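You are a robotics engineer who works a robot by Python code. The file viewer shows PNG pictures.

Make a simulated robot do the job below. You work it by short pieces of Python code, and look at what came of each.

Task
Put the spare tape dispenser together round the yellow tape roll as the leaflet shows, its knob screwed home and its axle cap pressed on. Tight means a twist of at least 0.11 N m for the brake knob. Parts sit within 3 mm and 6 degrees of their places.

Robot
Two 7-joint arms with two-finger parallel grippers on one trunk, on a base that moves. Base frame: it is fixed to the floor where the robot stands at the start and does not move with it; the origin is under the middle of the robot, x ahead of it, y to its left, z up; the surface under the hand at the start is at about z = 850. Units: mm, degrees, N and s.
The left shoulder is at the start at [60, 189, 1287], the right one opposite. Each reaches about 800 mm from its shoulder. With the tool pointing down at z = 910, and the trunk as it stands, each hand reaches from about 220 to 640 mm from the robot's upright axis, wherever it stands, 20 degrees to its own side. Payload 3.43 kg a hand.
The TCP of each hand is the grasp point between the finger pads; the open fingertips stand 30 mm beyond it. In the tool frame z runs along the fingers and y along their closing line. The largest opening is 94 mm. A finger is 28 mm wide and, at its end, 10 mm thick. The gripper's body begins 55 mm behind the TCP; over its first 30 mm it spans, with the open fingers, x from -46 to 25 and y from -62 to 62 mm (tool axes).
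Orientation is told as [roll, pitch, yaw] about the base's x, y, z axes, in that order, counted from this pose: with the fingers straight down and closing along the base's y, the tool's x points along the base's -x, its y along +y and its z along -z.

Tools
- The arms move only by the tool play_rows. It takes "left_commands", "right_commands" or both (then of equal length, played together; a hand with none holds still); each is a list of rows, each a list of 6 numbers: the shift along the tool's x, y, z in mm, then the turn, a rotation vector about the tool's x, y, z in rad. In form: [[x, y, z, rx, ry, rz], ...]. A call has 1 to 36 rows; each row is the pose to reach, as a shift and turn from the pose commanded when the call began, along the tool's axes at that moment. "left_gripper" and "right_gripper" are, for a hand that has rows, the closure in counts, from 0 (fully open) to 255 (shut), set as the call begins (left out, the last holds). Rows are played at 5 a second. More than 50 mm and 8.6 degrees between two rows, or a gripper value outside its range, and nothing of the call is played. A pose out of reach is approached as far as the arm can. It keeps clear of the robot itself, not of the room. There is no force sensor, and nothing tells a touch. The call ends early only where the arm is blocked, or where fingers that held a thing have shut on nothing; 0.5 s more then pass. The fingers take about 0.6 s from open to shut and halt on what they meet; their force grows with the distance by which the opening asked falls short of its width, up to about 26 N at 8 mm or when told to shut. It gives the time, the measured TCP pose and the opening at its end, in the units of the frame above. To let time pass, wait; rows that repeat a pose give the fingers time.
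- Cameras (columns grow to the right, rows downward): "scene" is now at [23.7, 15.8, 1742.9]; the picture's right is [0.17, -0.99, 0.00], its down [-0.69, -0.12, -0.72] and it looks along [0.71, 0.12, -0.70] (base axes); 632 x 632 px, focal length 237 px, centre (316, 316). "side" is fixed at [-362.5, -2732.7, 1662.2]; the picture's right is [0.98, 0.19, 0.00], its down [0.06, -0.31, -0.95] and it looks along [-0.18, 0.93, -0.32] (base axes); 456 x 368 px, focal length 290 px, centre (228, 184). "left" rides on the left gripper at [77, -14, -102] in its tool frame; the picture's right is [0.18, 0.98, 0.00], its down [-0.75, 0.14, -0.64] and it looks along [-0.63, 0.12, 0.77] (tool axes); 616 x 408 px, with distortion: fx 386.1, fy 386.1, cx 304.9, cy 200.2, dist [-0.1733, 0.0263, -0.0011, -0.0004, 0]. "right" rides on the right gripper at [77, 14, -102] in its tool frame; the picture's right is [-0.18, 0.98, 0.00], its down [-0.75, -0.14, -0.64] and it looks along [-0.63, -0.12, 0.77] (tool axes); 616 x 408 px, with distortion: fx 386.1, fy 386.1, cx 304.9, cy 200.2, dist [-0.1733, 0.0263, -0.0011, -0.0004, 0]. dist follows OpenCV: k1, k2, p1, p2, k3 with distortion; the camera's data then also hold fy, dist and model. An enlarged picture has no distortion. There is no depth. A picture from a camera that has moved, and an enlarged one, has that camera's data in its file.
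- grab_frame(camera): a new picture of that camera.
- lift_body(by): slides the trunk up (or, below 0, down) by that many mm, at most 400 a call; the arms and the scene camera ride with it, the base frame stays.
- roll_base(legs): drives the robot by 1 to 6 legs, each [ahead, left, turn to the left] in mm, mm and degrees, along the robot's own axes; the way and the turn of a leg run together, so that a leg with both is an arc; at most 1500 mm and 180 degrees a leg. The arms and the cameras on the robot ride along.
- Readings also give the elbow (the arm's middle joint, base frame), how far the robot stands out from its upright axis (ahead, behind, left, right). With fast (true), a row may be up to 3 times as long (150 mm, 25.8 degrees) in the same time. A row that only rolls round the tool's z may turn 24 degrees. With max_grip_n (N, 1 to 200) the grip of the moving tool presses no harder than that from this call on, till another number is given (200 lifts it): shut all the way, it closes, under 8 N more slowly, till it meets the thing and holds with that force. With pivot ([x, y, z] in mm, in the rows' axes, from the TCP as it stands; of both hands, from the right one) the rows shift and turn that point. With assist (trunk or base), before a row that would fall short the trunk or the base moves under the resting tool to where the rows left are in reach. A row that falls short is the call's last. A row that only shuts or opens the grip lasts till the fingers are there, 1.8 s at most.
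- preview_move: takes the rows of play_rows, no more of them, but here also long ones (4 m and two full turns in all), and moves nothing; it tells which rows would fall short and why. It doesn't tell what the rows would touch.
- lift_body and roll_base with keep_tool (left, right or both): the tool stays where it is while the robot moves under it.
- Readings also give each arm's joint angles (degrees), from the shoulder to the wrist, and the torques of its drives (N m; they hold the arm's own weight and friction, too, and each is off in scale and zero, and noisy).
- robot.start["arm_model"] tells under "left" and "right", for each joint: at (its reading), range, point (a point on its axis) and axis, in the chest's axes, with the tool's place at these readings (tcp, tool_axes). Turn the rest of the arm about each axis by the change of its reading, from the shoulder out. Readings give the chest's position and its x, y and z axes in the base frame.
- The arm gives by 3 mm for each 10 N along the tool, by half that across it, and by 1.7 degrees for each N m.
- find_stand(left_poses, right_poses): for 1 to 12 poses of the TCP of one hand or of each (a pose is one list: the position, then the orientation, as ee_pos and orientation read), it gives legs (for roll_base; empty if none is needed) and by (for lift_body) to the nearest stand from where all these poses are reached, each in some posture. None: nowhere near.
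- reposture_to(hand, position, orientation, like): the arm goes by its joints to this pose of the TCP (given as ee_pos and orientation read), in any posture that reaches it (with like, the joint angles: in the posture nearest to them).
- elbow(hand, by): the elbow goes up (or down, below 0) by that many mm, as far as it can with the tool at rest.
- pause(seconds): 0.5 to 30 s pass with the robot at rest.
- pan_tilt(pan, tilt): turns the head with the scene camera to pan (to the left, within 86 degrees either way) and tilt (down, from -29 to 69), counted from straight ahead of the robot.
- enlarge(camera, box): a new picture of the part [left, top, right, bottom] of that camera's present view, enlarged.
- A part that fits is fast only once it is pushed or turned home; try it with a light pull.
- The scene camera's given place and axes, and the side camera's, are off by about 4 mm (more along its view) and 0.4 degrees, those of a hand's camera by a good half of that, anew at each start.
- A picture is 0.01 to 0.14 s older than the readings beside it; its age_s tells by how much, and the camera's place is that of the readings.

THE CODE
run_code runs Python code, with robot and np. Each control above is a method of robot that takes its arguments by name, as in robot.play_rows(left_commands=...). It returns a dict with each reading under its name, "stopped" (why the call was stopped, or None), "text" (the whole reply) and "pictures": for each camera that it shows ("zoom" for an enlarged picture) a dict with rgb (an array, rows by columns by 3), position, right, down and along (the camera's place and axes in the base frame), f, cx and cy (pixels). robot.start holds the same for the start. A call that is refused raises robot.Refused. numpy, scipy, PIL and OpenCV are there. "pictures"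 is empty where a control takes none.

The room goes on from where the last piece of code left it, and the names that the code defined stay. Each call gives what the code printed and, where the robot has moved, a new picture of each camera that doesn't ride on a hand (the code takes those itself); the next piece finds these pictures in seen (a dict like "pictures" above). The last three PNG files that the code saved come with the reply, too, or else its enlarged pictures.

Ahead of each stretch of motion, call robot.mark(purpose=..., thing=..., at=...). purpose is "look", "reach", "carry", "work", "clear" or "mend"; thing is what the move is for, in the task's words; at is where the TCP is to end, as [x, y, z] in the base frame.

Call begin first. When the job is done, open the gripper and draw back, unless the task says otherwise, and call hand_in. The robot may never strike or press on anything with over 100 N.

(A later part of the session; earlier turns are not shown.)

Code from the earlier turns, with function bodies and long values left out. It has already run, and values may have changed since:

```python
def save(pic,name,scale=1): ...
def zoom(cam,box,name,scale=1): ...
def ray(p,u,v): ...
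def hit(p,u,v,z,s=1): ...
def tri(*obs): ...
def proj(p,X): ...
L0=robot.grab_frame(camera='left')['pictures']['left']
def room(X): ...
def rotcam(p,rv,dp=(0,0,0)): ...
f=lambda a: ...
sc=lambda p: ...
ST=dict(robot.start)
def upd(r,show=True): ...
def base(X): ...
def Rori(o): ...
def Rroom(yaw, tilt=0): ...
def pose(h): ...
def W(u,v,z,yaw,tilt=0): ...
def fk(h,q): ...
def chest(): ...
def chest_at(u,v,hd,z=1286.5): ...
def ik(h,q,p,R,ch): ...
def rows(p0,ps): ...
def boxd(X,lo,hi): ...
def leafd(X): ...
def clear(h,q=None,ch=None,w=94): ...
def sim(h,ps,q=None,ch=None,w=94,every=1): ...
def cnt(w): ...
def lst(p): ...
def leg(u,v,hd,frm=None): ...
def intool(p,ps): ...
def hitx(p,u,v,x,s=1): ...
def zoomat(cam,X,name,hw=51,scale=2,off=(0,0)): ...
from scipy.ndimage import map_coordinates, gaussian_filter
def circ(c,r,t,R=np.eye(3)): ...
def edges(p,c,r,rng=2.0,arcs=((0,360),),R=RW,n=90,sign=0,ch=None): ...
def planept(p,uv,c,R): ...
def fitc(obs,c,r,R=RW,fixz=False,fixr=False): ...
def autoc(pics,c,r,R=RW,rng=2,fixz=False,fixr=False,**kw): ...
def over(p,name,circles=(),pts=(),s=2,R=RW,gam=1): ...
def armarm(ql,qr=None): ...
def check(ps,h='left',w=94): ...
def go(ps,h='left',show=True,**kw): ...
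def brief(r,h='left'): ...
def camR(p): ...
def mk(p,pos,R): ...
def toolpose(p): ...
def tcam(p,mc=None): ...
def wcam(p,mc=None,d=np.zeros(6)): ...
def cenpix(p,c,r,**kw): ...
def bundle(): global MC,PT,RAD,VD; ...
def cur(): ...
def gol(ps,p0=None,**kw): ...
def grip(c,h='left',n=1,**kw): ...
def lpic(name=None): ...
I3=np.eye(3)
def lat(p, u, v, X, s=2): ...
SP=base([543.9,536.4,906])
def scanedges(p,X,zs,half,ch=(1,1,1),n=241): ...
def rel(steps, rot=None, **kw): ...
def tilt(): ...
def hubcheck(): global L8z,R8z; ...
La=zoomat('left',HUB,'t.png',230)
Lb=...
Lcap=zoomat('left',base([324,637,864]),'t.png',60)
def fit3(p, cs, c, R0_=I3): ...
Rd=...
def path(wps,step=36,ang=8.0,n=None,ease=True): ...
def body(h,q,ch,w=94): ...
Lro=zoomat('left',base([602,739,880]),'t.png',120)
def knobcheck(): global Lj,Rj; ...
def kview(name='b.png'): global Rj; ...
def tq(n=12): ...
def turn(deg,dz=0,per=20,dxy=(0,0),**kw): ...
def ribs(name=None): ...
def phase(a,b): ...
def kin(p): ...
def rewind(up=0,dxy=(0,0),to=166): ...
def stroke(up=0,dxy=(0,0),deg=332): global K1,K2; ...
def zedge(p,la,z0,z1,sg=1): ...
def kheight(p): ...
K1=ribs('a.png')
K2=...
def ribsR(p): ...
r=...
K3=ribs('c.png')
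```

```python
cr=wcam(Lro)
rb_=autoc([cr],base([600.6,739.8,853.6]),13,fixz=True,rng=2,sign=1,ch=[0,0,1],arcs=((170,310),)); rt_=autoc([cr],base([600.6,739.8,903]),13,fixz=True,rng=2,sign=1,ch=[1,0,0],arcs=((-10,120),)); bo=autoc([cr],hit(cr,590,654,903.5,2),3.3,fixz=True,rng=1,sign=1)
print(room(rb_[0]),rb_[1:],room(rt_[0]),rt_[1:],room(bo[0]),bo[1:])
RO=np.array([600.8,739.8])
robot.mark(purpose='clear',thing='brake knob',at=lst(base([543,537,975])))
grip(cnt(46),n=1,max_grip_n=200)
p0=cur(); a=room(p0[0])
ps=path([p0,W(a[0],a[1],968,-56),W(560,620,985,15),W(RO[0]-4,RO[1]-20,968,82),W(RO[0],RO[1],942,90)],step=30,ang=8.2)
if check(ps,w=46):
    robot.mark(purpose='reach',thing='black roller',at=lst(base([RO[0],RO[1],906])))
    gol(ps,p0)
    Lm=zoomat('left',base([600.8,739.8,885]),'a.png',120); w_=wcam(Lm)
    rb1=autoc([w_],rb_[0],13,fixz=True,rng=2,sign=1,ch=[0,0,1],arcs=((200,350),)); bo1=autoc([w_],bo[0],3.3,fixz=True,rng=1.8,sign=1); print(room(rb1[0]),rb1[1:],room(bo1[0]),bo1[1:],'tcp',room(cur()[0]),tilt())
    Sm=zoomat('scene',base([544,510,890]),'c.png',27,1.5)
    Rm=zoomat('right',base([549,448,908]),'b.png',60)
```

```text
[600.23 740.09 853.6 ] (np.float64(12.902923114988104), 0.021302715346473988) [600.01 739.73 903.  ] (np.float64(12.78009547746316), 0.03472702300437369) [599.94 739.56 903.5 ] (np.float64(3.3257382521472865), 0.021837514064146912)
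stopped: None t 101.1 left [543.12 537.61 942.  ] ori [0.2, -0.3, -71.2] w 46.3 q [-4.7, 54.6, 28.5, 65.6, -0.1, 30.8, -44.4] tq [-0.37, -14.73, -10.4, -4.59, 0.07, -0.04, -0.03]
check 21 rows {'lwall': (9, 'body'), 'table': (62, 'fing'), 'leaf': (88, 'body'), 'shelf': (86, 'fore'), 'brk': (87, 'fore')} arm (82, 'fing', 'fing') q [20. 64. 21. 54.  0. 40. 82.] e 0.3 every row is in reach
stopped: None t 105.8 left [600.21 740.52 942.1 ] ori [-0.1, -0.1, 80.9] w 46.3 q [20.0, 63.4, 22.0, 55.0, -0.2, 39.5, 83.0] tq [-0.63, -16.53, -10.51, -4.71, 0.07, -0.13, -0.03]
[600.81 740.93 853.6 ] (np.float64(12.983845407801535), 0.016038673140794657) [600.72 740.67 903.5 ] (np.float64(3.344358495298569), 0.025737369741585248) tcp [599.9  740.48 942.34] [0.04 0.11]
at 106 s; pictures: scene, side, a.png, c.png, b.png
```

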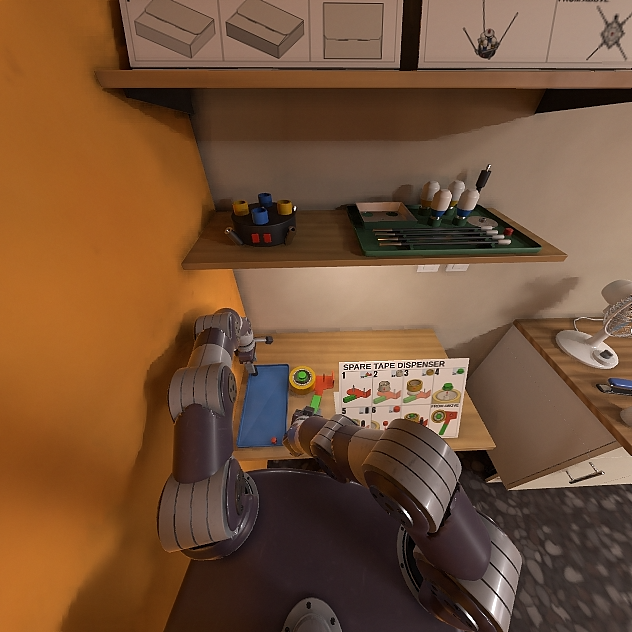

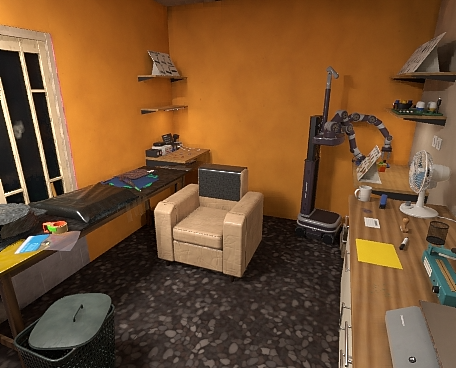

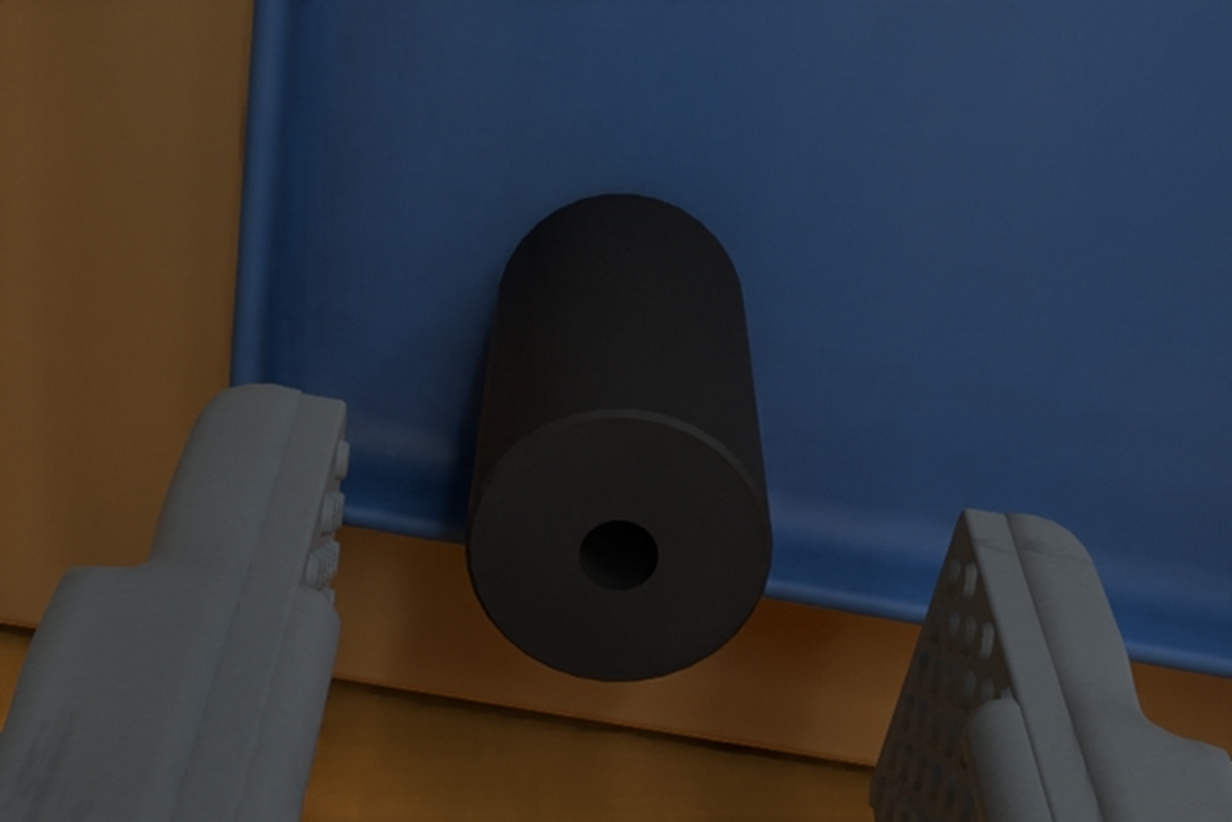

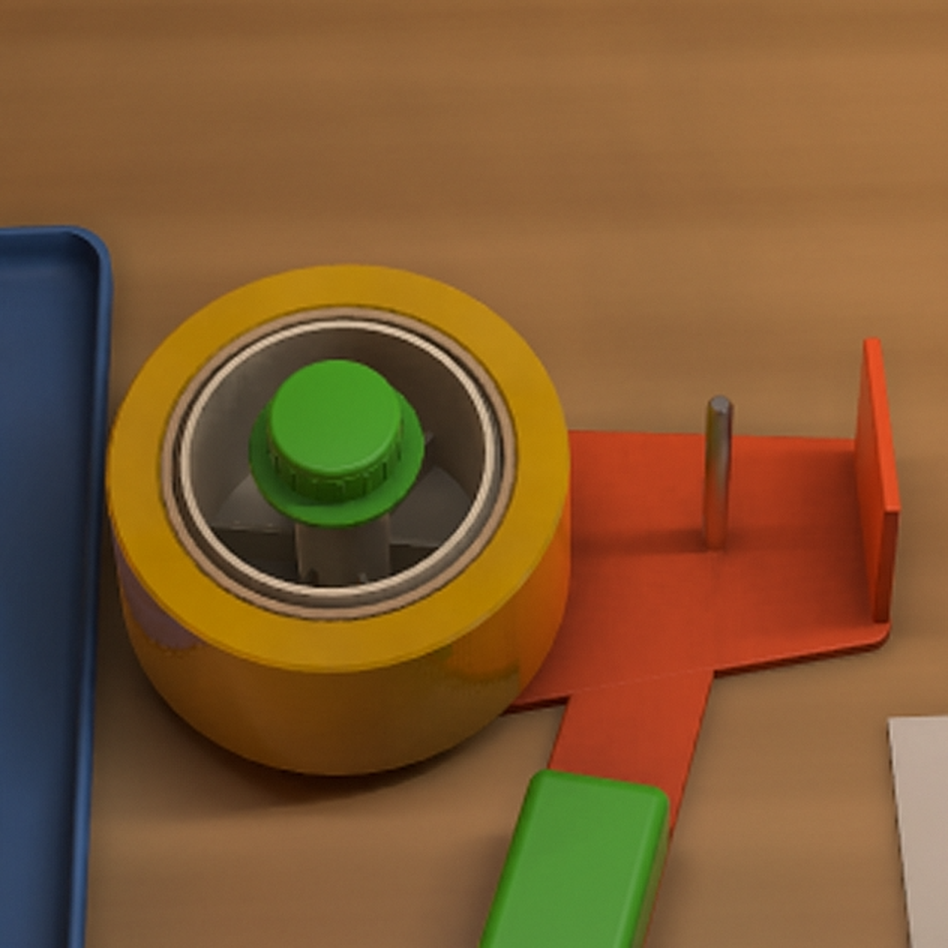

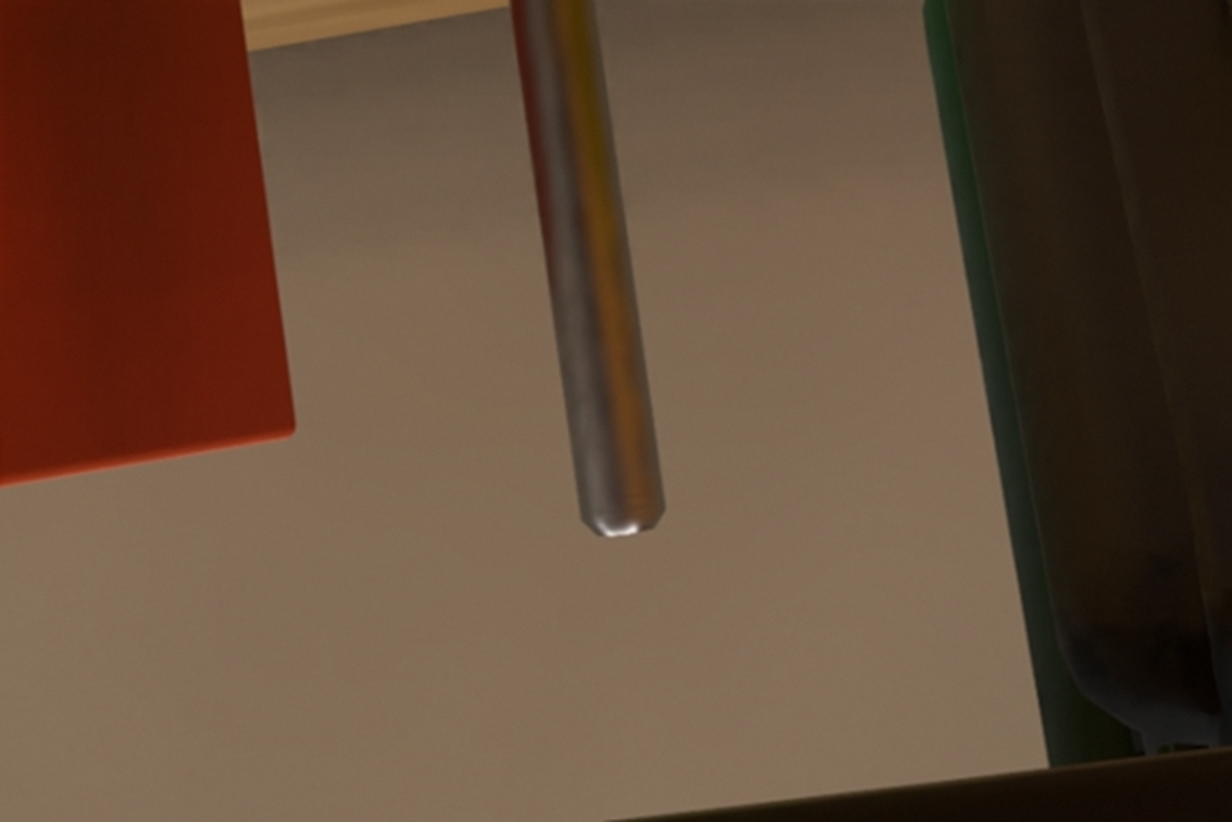

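```python
AX=base([549,448,911]); lt=lat(Rm,625,535,AX); print('axle top by right cam',lt,'earlier',lat(Rd,48,598,AX))
AX=hit(wcam(La),541,668,lt[1]-4.3,2)+base([0,-1,0]); A=room(AX); print('axle top',A)
rel([[0.8,0.2,-d] for d in(5,16,28,34,36)])
def rollerin(p):
    T=tcam(p); b=autoc([T],np.array([0,0,2.8]),3.33,R=I3,fixz=True,rng=1.6,sign=1); 
    c=autoc([T],np.r_[b[0][:2],52.4],13,R=I3,fixz=True,fixr=True,rng=1.6,sign=1,arcs=((-55,45),)); return b,c
Ln=zoomat('left',cur()[0]-[0,0,28],'t.png',150); print('free',rollerin(Ln))
grip(255,n=2)
Lo=zoomat('left',cur()[0]-[0,0,28],'c.png',150); ri=rollerin(Lo); print('gripped',ri,tilt())
p0=cur(); a=room(p0[0]); zh=A[2]+53+5
ps=path([p0,W(a[0]-1,a[1]-5,940,90),W(585,670,992,90),W(560,530,998,90),W(A[0]+1,A[1]+14,990,90),W(A[0],A[1],zh,90)],step=34)
if 22<ST['left_gripper_width']<28 and check(ps,w=26):
    robot.mark(purpose='carry',thing='black roller',at=lst(base([A[0],A[1],908])))
    gol(ps,p0)
    Lp=zoomat('left',cur()[0]-[0,0,50],'a.png',170); print('carried',rollerin(Lp),tilt())
    Rp=zoomat('right',AX+[0,0,4],'b.png',60)
```

```text
axle top by right cam [ -0.5  917.24] earlier [ -0.61 918.4 ]
axle top [548.64 446.85 912.94]
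stopped: None t 107.1 left [602.36 740.37 907.4 ] ori [0.1, -0.1, 80.8] w 46.3 q [20.1, 70.0, 20.8, 50.4, -0.3, 38.6, 82.9] tq [-0.38, -16.78, -10.55, -4.28, 0.12, -0.16, -0.02]
free ((array([0.72, 0.51, 2.8 ]), np.float64(3.334510462124615), 0.02936436837335088), (array([ 0.52,  0.5 , 52.4 ]), 13, 0.024541802696978365))
stopped: None t 107.9 left [602.35 739.86 906.9 ] ori [0.2, -0.1, 80.8] w 25.2 q [20.0, 70.2, 20.7, 50.3, -0.2, 38.8, 82.9] tq [-0.43, -16.76, -10.61, -4.58, 0.04, -0.13, -0.03]
gripped ((array([ 0.22, -0.05,  2.8 ]), np.float64(3.3496239932053222), 0.024227759082205313), (array([ 0.05, -0.21, 52.4 ]), 13, 0.030417415984416607)) [-0.19  0.06]
check 13 rows {'lwall': (9, 'body'), 'table': (36, 'fing'), 'brk': (84, 'fore'), 'shelf': (80, 'fore'), 'leaf': (37, 'body')} arm (87, 'up1', 'up2') q [-14.  59.  23.  58.  -0.  41. 117.] e 0.1 every row is in reach
stopped: None t 110.9 left [547.09 445.4  970.9 ] ori [-0.1, -0.1, 80.2] w 25.2 q [-14.6, 58.1, 22.9, 58.6, -0.3, 40.4, 117.0] tq [0.12, -16.05, -10.87, -4.63, 0.18, -0.16, -0.03]
carried ((array([ 0.2 , -0.05,  2.8 ]), np.float64(3.366851417202949), 0.028848288797570065), (array([ 0.03, -0.18, 52.4 ]), 13, 0.034834221399840715)) [0.11 0.04]
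at 111 s; pictures: scene, side, c.png, a.png, b.png
```

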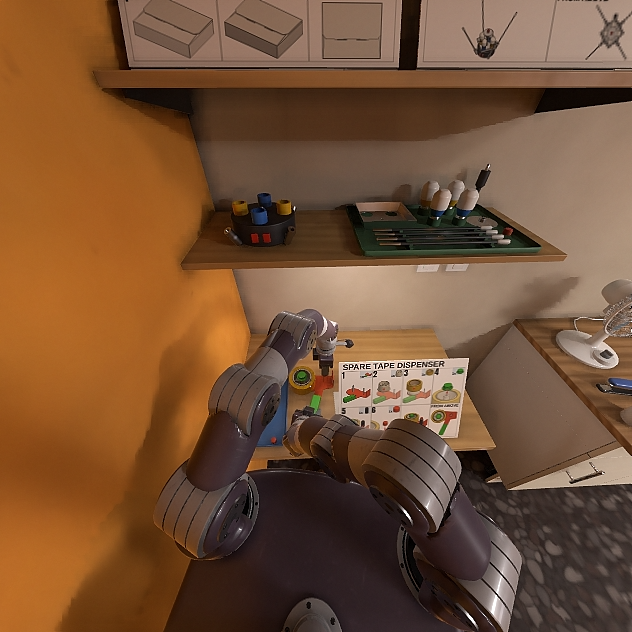

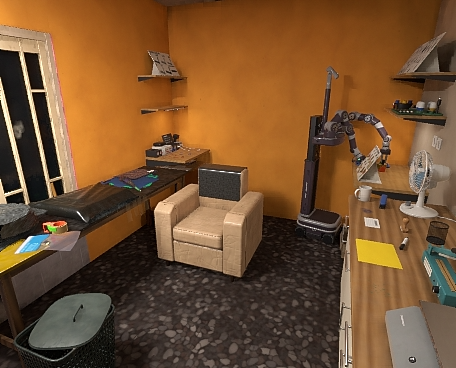

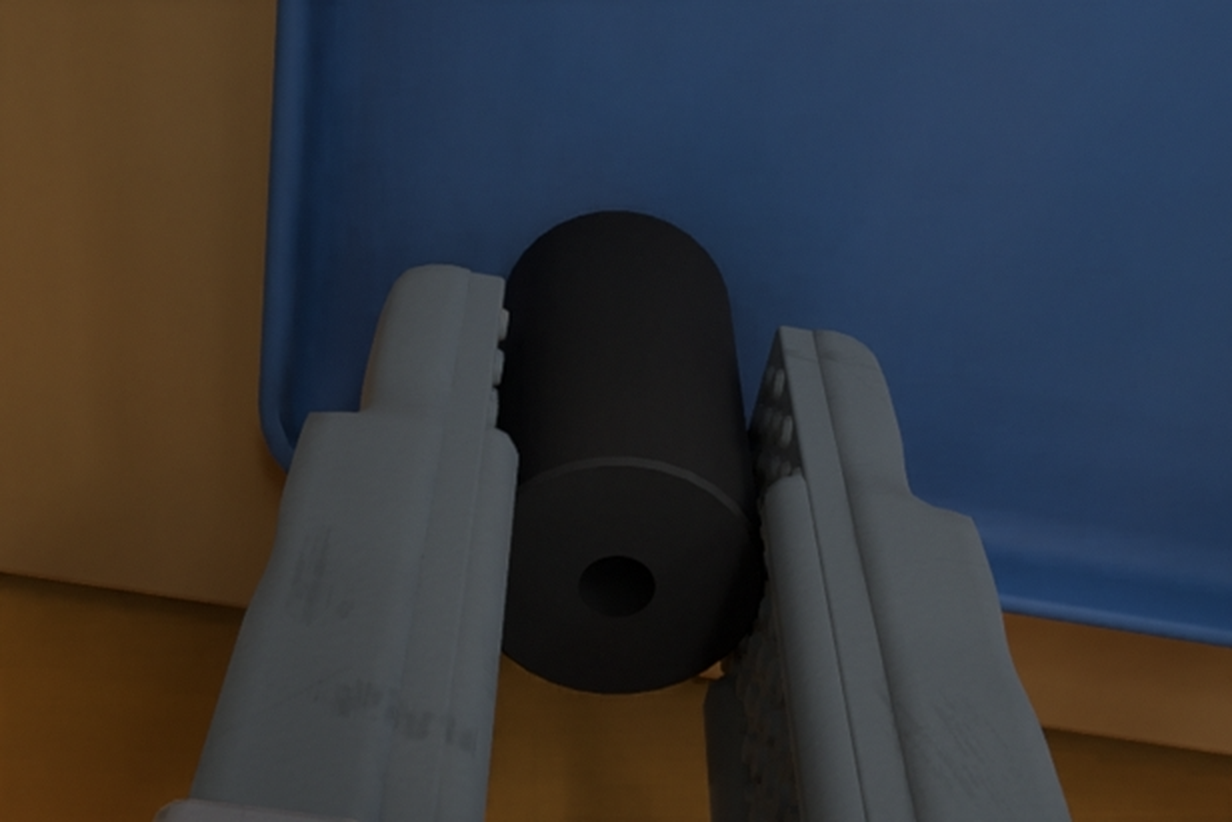

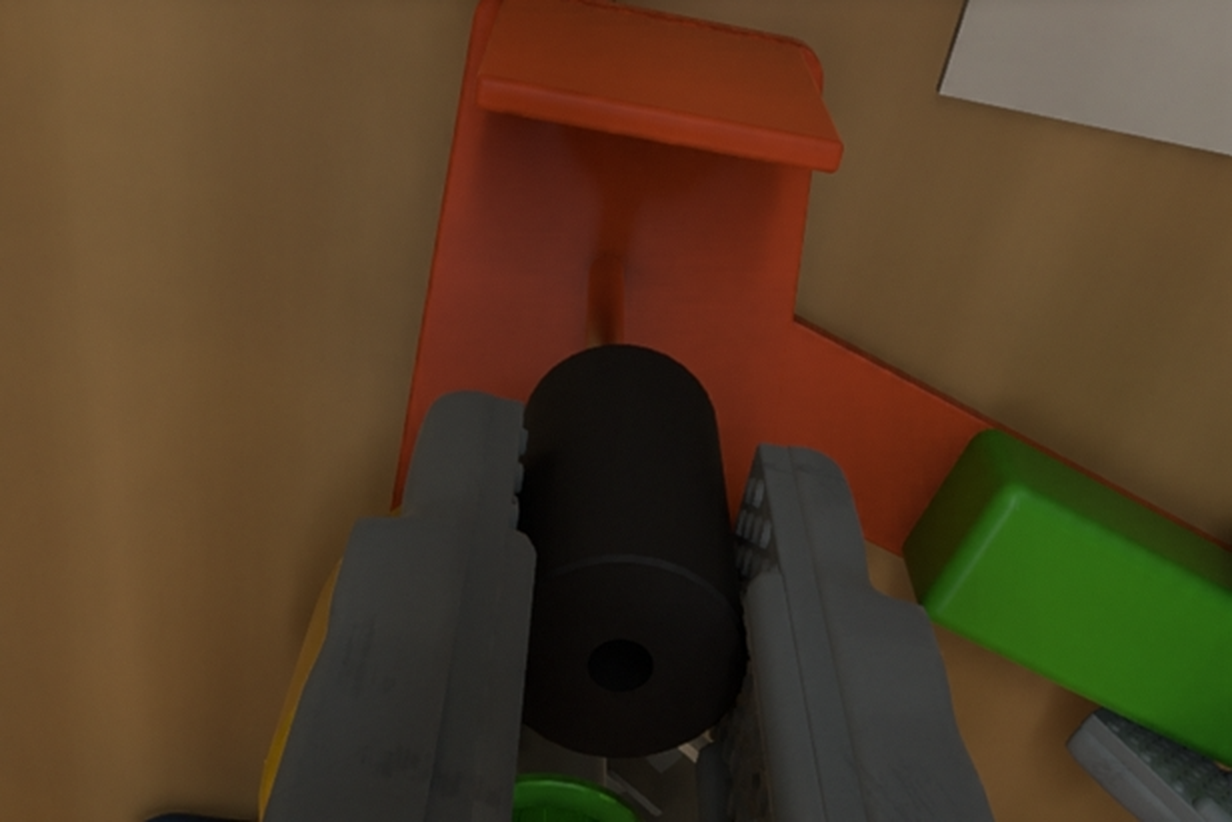

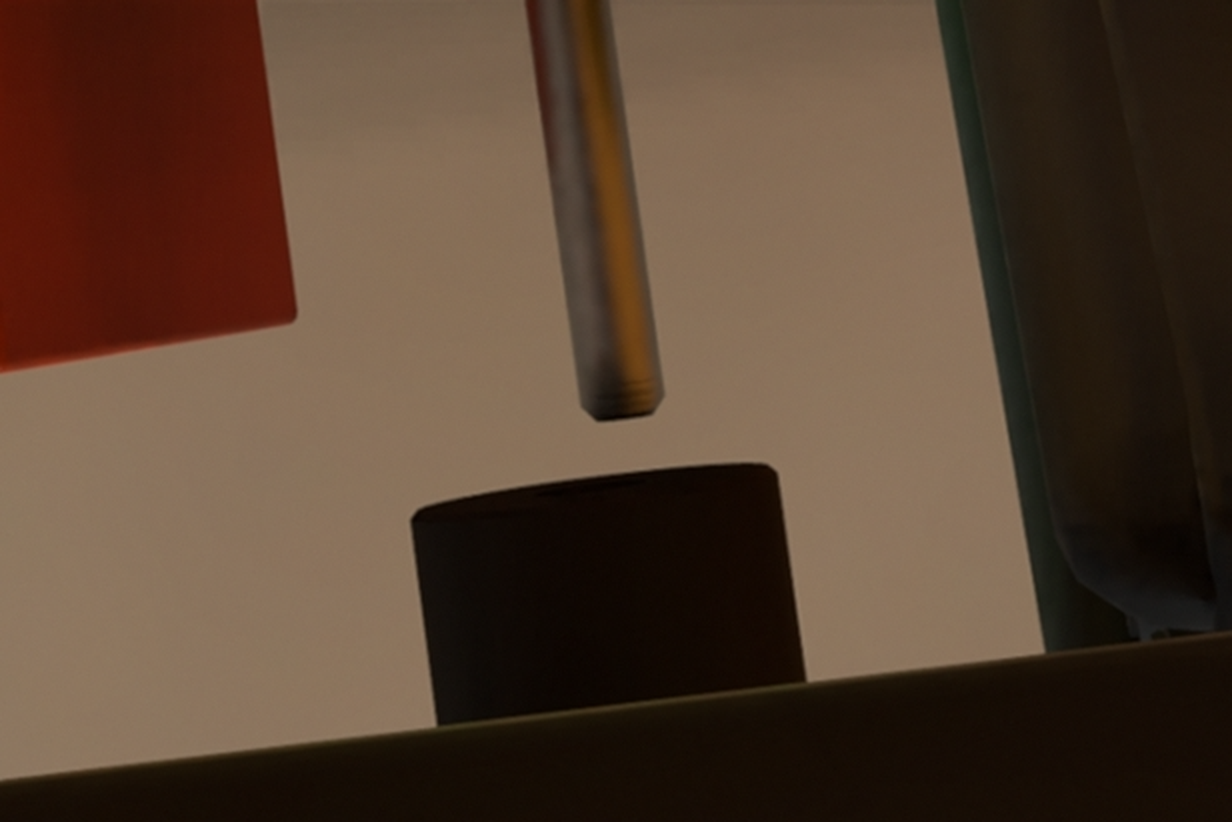

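```python
def lvec(p,X):
    h=X[:2]-np.array(p['position'])[:2];h/=np.linalg.norm(h);return room(np.array([-h[1],h[0],0]))[:2]
def rlat(p,zs,r,c0=0,m=3.5):
    a=scanedges(p,AX,zs,(c0+r-m,c0+r+m));b=scanedges(p,AX,zs,(c0-r-m,c0-r+m));return (a+b)/2,(a-b)
ax_l=rlat(Rp,[892,900,908,914],3,0.5,1.2); ro_l=rlat(Rp,[925,929,934],13,-2); print(ax_l,ro_l)
Lq=zoomat('left',np.r_[AX[:2],875],'t.png',51); w_=wcam(Lq); t,R=toolpose(Lq); RB=t+R@[0.03,-0.18,52.4]
over(w_,'a.png',[(RB,13),(np.r_[RB[:2],854.5],3),(np.r_[RB[:2],880],3)],gam=.6)
print(room(RB),scanedges(w_,RB,[860,866,872,878,882],(-8,-2)),scanedges(w_,RB,[860,866,872,878,882],(-1,4)))
```

```text
(array([0.56, 0.61, 0.6 , 0.63]), array([6.12, 6.16, 6.1 , 6.13])) (array([-2.36, -2.35, -2.36]), array([26.79, 26.76, 26.79]))
[546.82 445.4  918.28] [-5.4  -5.35 -5.38 -5.38 -5.35] [0.5  0.5  0.5  0.52 0.52]
at 111 s; pictures: t.png, a.png
```

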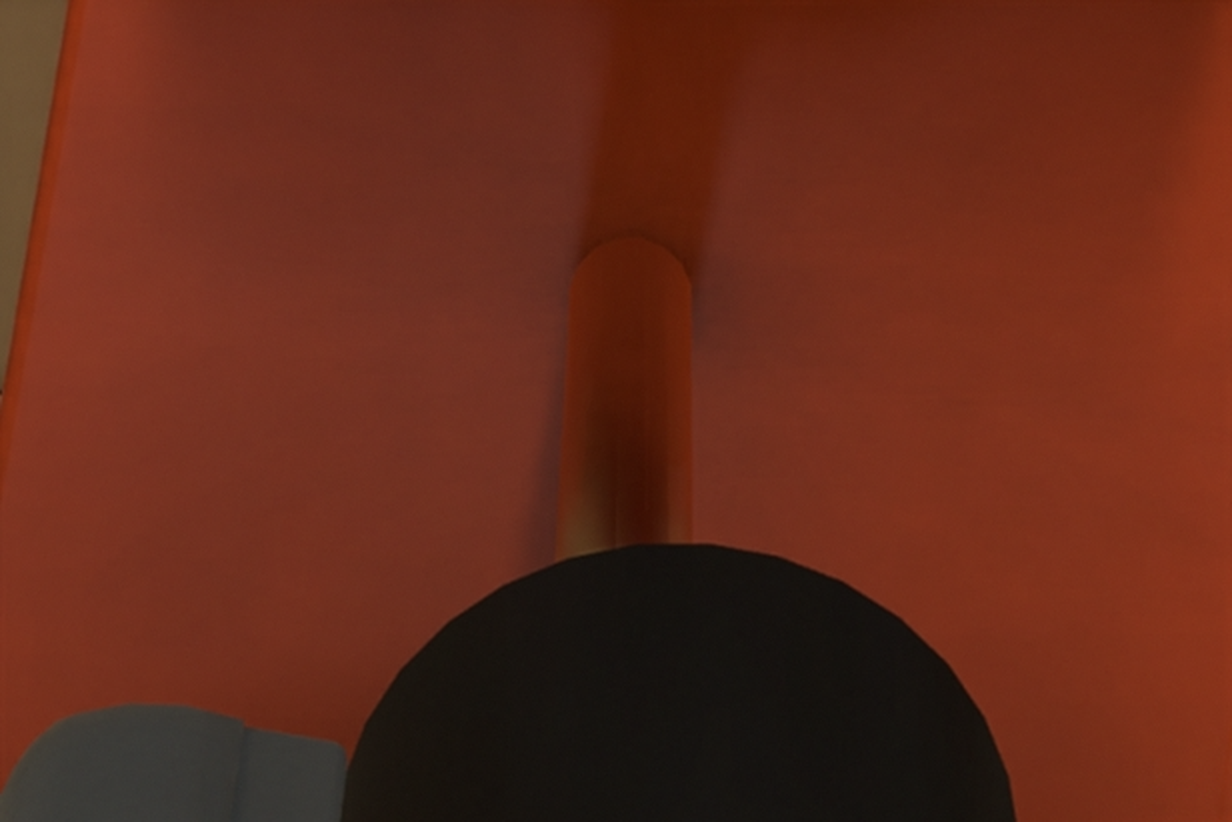

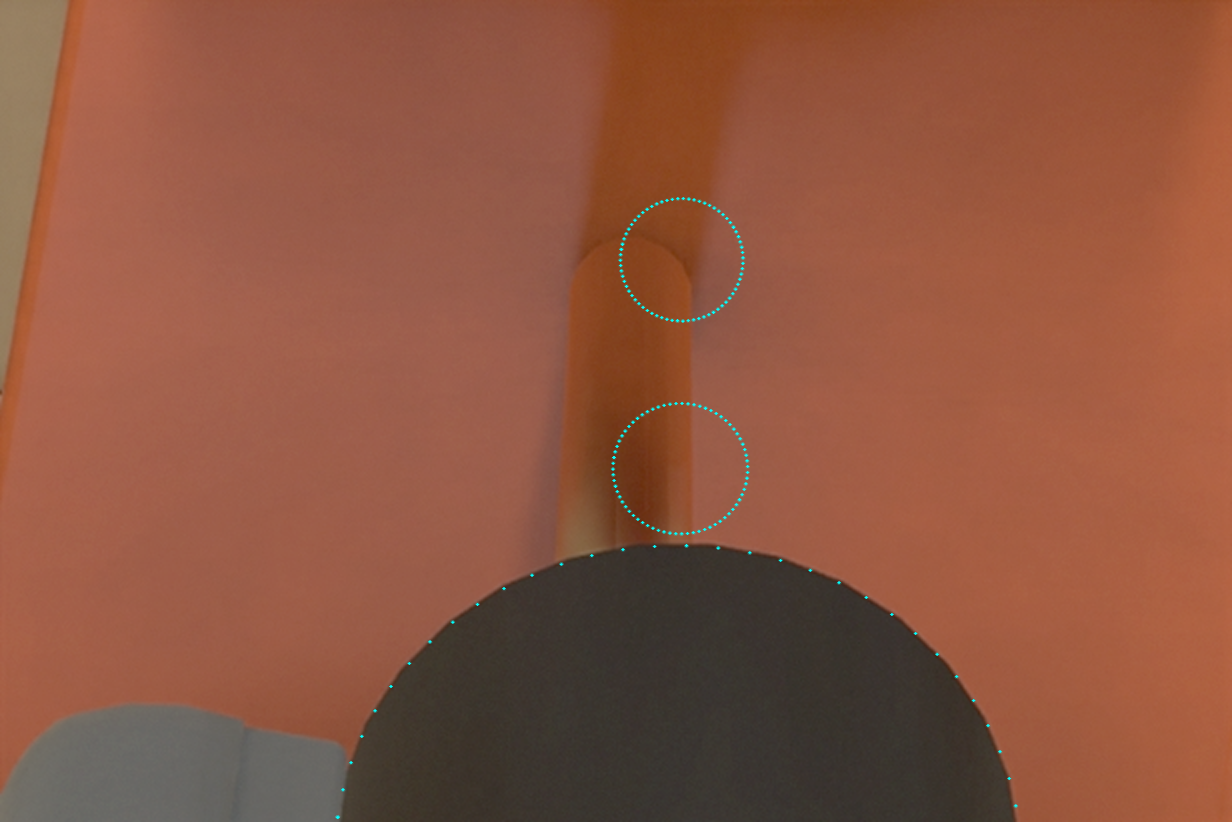

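```python
def offset(bot,r,zs_l=(860,866,872,878)):
    global Lq,Rp
    Rp=zoomat('right',AX+[0,0,4],'b.png',60); Lq=zoomat('left',np.r_[AX[:2],880],'a.png',70); w_=wcam(Lq); t,R=toolpose(Lq); RB=t+R@bot
    ax=rlat(Rp,[895,902,908],3,0.5,1.3); ro=rlat(Rp,RB[2]+4.3+np.array([3,5]),r,0.5,3)
    e=(scanedges(w_,RB,zs_l,(-5,-1.2)),scanedges(w_,RB,zs_l,(1.2,5)))
    d=np.linalg.solve([lvec(Rp,AX),lvec(w_,RB)],[np.median(ax[0])-np.median(ro[0]),np.median((e[0]+e[1])/2)])
    print('offset',d,'widths',ax[1],ro[1],e[1]-e[0],'bottom z',RB[2].round(1)); return d
d=np.linalg.solve([lvec(Rp,AX),lvec(w_,RB)],[2.97,-2.43]); print(d)
rel([[*(d*.6),-1],[*d,-2.5]])
d=offset([0.03,-0.18,52.4],13)
if np.linalg.norm(d)<0.9:
    z0=cur()[0][2]; d=d*0.8
    rel([[*d,-x] for x in(1,3,5,8)]); print('moved',z0-cur()[0][2]); offset([0.03,-0.18,52.4],13,(858,862,866,870))
```

```text
[2.05 2.37]
stopped: None t 111.6 left [547.99 449.1  968.  ] ori [-0.1, 0.0, 80.2] w 25.2 q [-14.1, 58.6, 22.8, 58.2, -0.2, 40.3, 116.6] tq [-0.35, -16.42, -10.98, -5.01, 0.06, -0.14, 0.03]
offset [-0.32 -0.47] widths [6.13 6.16 6.15] [26.65 26.68] [5.99 6.09 5.98 6.07] bottom z 915.7
stopped: None t 112.8 left [548.32 449.56 959.4 ] ori [-0.1, 0.0, 80.2] w 25.2 q [-14.2, 59.7, 22.9, 57.6, -0.2, 39.6, 116.5] tq [0.03, -16.17, -10.16, -4.67, -0.06, -0.07, 0.04]
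moved 8.199656270382661
offset [ 0.1  -0.51] widths [6.12 6.16 6.08] [26.67 26.65] [6.07 6.09 6.01 6.03] bottom z 907.5
at 113 s; pictures: scene, side, b.png, a.png
```

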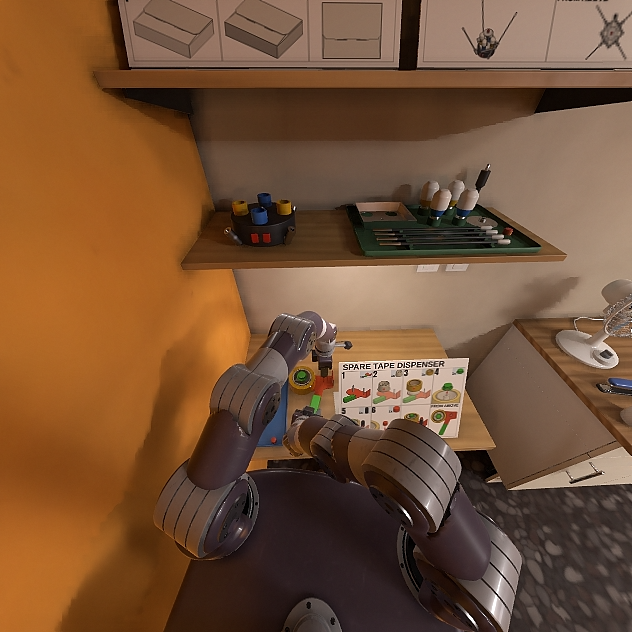

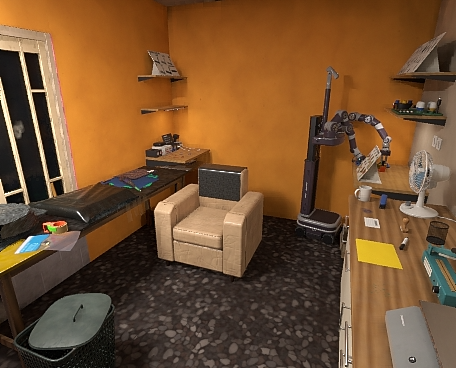

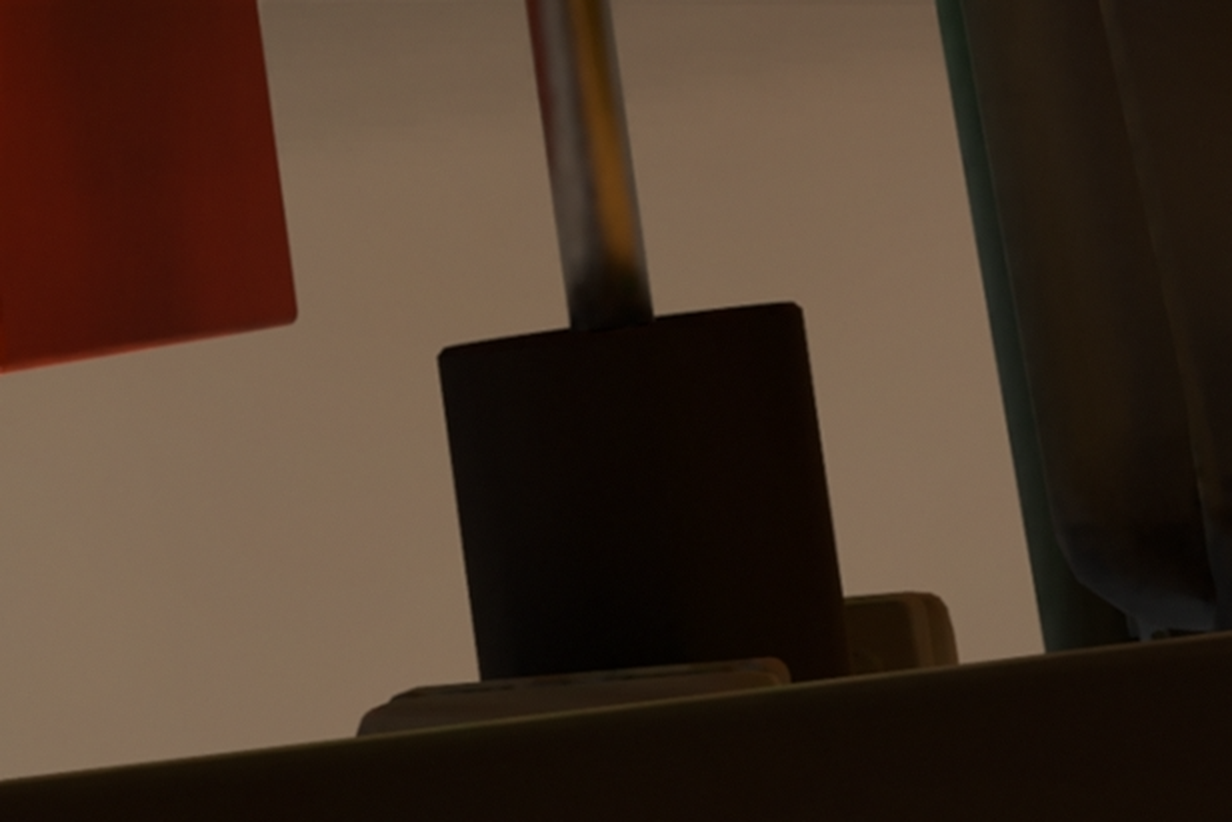

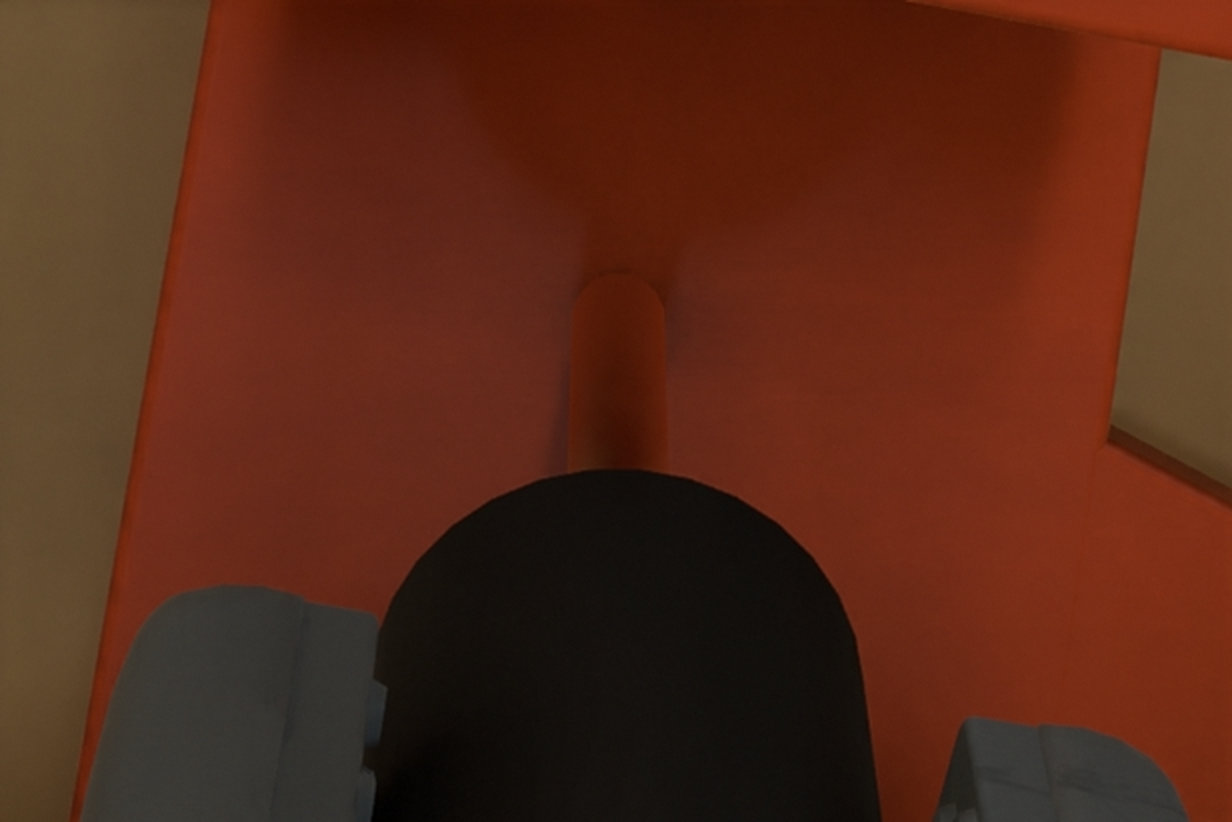

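```python
z0=cur()[0][2]
rel([[0.1,-0.4,-x] for x in(5,15,26,37,46,51,53)]); print('moved',z0-cur()[0][2],room(cur()[0]))
Lr=zoomat('left',cur()[0]-[0,0,20],'a.png',170); print(rollerin(Lr)[1])
cc=wcam(Lcap); save(Lcap,'c.png',2)
cb=wcam(Lb)
print('front rim',room(hit(cb,253,0,862,1.5)),room(hit(cb,178,225,862,1.5)),'inner',room(hit(cb,260,3,862,1.5)),'right rim',room(hit(cb,200,262,862,1.5)),room(hit(cb,400,345,862,1.5)))
print('cap',[room(x) if i==0 else x for i,x in enumerate(tri((cb,251,180,1.5),(wcam(L0,None,VD[0]),618,184,1.5)))],room(hit(cb,251,180,865,1.5)))
```

```text
stopped: None t 114.5 left [548.52 449.6  907.  ] ori [-0.1, 0.0, 80.2] w 25.2 q [-14.1, 68.9, 21.8, 51.5, -0.2, 37.7, 116.5] tq [0.21, -15.27, -9.79, -5.01, 0.18, -0.24, -0.07]
moved 52.70468088353459 [548.68 449.09 907.17]
(array([ 0.05, -0.14, 52.4 ]), 13, 0.01945576252060377)
front rim [307.77 682.72 862.  ] [308.69 605.71 862.  ] inner [309.68 682.83 862.  ] right rim [319.21 594.77 862.  ] [394.89 595.12 862.  ]
cap [array([325.56, 636.71, 867.5 ]), [0.0, 0.0]] [325.32 635.1  865.  ]
at 114 s; pictures: scene, side, a.png, c.png
```

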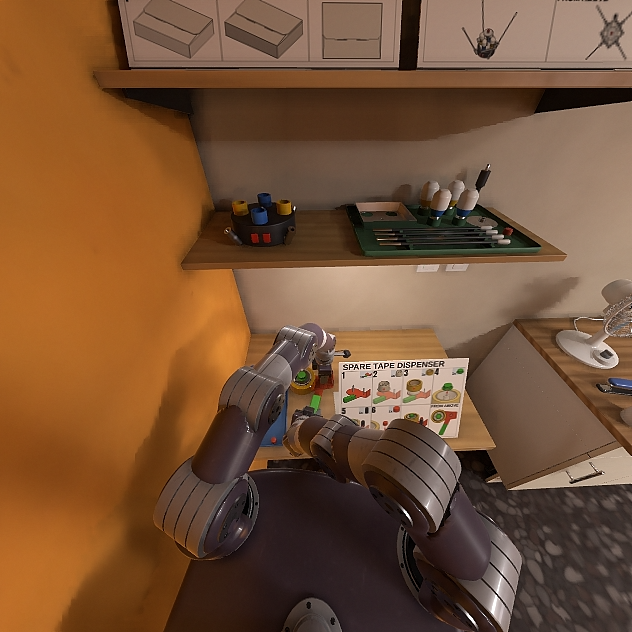

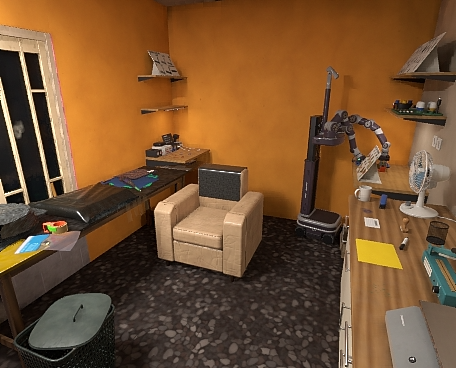

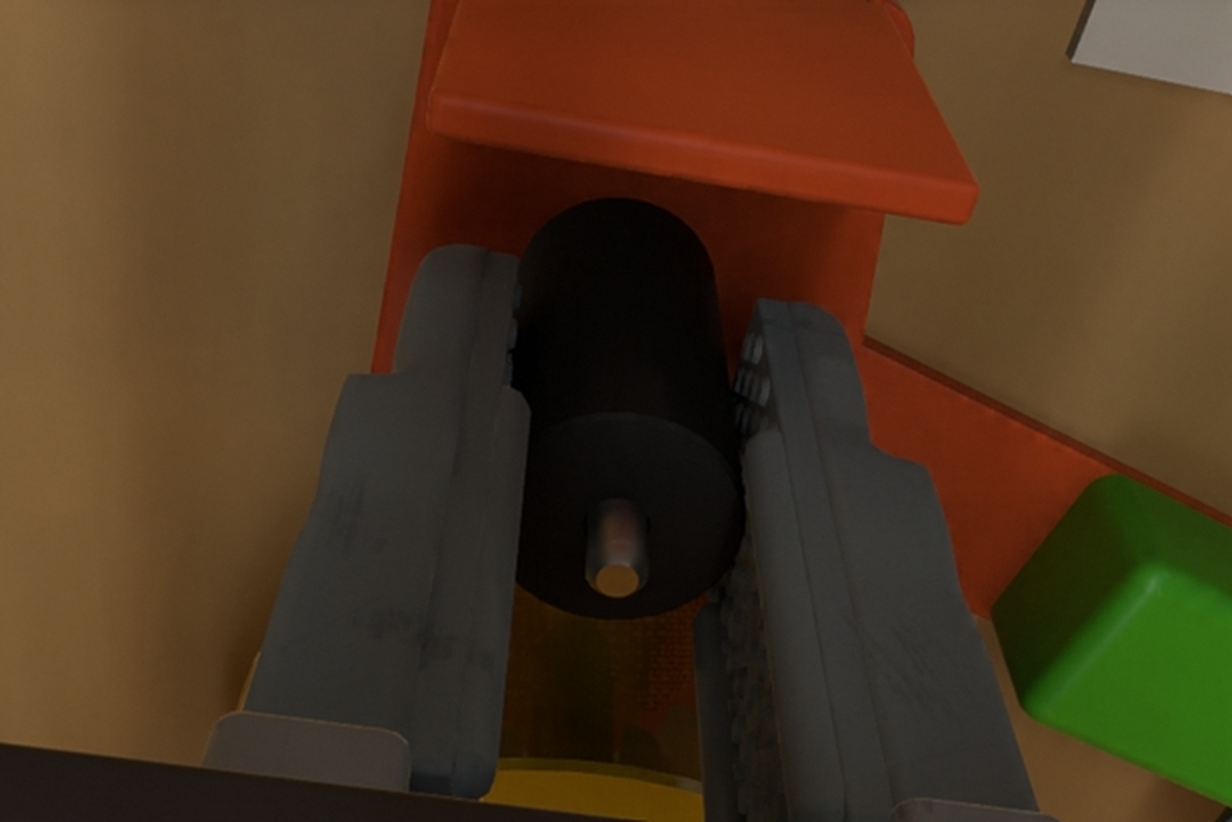

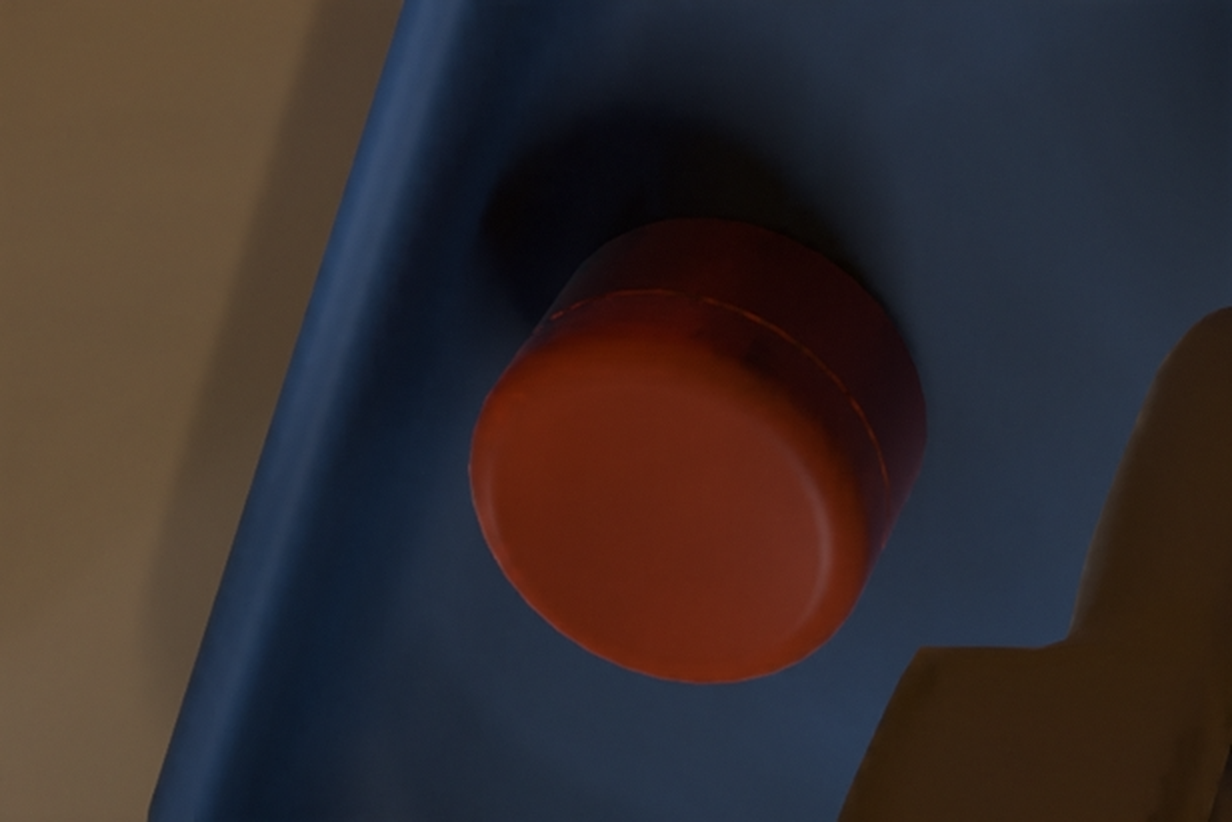

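```python
RED=[1,-.5,-1]
cb_=autoc([cc],base([325.4,635.5,853.3]),9,fixz=True,rng=2.5,sign=-1,ch=RED,arcs=((0,170),)); print(room(cb_[0]),cb_[1:])
for zz in(862,864,866):
    ct_=autoc([cc],np.r_[cb_[0][:2],zz],8.5,fixz=True,rng=2.5,sign=-1,ch=RED,arcs=((190,345),)); print(room(ct_[0]),ct_[1:])
print('rim outer',room(hit(cc,403,0,861,2)),room(hit(cc,148,815,861,2)),'inner',room(hit(cc,470,0,861,2)),room(hit(cc,215,815,861,2)))
CP=room(cb_[0]); p0=cur(); a=room(p0[0])
ps=path([p0,W(a[0],a[1],962,90),W(520,540,985,62),W(420,655,970,15),W(CP[0]+12,CP[1]+6,925,0),W(CP[0]+3.5,CP[1],905,0)],step=36,ang=8.2)
check(ps,w=36); check(ps+[W(CP[0]+3.5,CP[1],885,0)],w=36)
q=ST['left_joint angles']
for p,R in ps+[W(CP[0]+3.5,CP[1],885,0)]:
    q,e=ik('left',q,p,R,chest()); print(room(p).round(),q.round(),armarm(q))
```

```text
[325.78 636.07 853.3 ] (np.float64(8.847708785268383), 0.04256867685537635)
[325.3  637.11 862.  ] (np.float64(9.870612479738085), 0.49370187726000125)
[325.53 634.62 864.  ] (np.float64(8.905945315258025), 0.020649945540260006)
[325.69 635.92 866.  ] (np.float64(8.785757708468758), 0.02431948121237859)
rim outer [307.81 651.02 861.  ] [307.74 602.97 861.  ] inner [310.31 652.49 861.  ] [310.66 604.68 861.  ]
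check 17 rows {'leaf': (28, 'cam'), 'table': (25, 'fing'), 'lwall': (67, 'up1')} arm (10, 'body', 'wrist') q [  3.  33.  58.  99.  -0. -10.   9.] e 0.2 every row is in reach
check 18 rows {'leaf': (28, 'cam'), 'table': (4, 'fing'), 'lwall': (67, 'up1')} arm (10, 'body', 'wrist') q [  3.  37.  59.  96.  -0. -11.   9.] e 0.2 every row is in reach
[549. 449. 917.] [-14.  67.  22.  52.  -0.  38. 116.] (78, 'up1', 'up2')
[549. 449. 941.] [-14.  63.  22.  55.  -0.  39. 116.] (82, 'up1', 'up2')
[546. 458. 971.] [-13.  57.  24.  60.   0.  40. 113.] (90, 'up1', 'up2')
[539. 483. 979.] [-11.  52.  26.  65.   0.  37. 103.] (99, 'up1', 'up2')
[531. 508. 983.] [-8. 48. 29. 69.  0. 34. 93.] (103, 'fing', 'fing')
[523. 533. 985.] [-6. 45. 31. 73.  0. 31. 83.] (94, 'fing', 'body')
[513. 556. 985.] [-3. 42. 33. 76.  0. 29. 73.] (90, 'fing', 'body')
[501. 580. 984.] [-1. 39. 35. 80.  0. 26. 62.] (83, 'fing', 'body')
[486. 604. 982.] [ 2. 36. 37. 84.  0. 22. 52.] (85, 'fing', 'body')
[470. 626. 980.] [ 5. 34. 40. 87.  0. 19. 41.] (86, 'fing', 'body')
[451. 644. 977.] [ 8. 31. 42. 91.  0. 16. 31.] (74, 'cam', 'wrist')
[430. 655. 972.] [ 9. 29. 44. 94.  0. 12. 22.] (62, 'cam', 'wrist')
[405. 653. 965.] [ 9. 28. 47. 98.  0.  7. 14.] (45, 'cam', 'wrist')
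[374. 648. 951.] [  7.  27.  51. 101.   0.   1.   9.] (28, 'cam', 'wrist')
[346. 643. 933.] [  6.  28.  55. 102.  -0.  -5.   7.] (21, 'cam', 'wrist')
[332. 639. 915.] [  4.  31.  57. 101.  -0.  -9.   8.] (14, 'body', 'wrist')
[329. 636. 905.] [  3.  33.  58.  99.  -0. -10.   9.] (10, 'body', 'wrist')
[329. 636. 885.] [  3.  37.  59.  96.  -0. -11.   9.] (12, 'body', 'wrist')
at 114 s; pictures: scene, side
```

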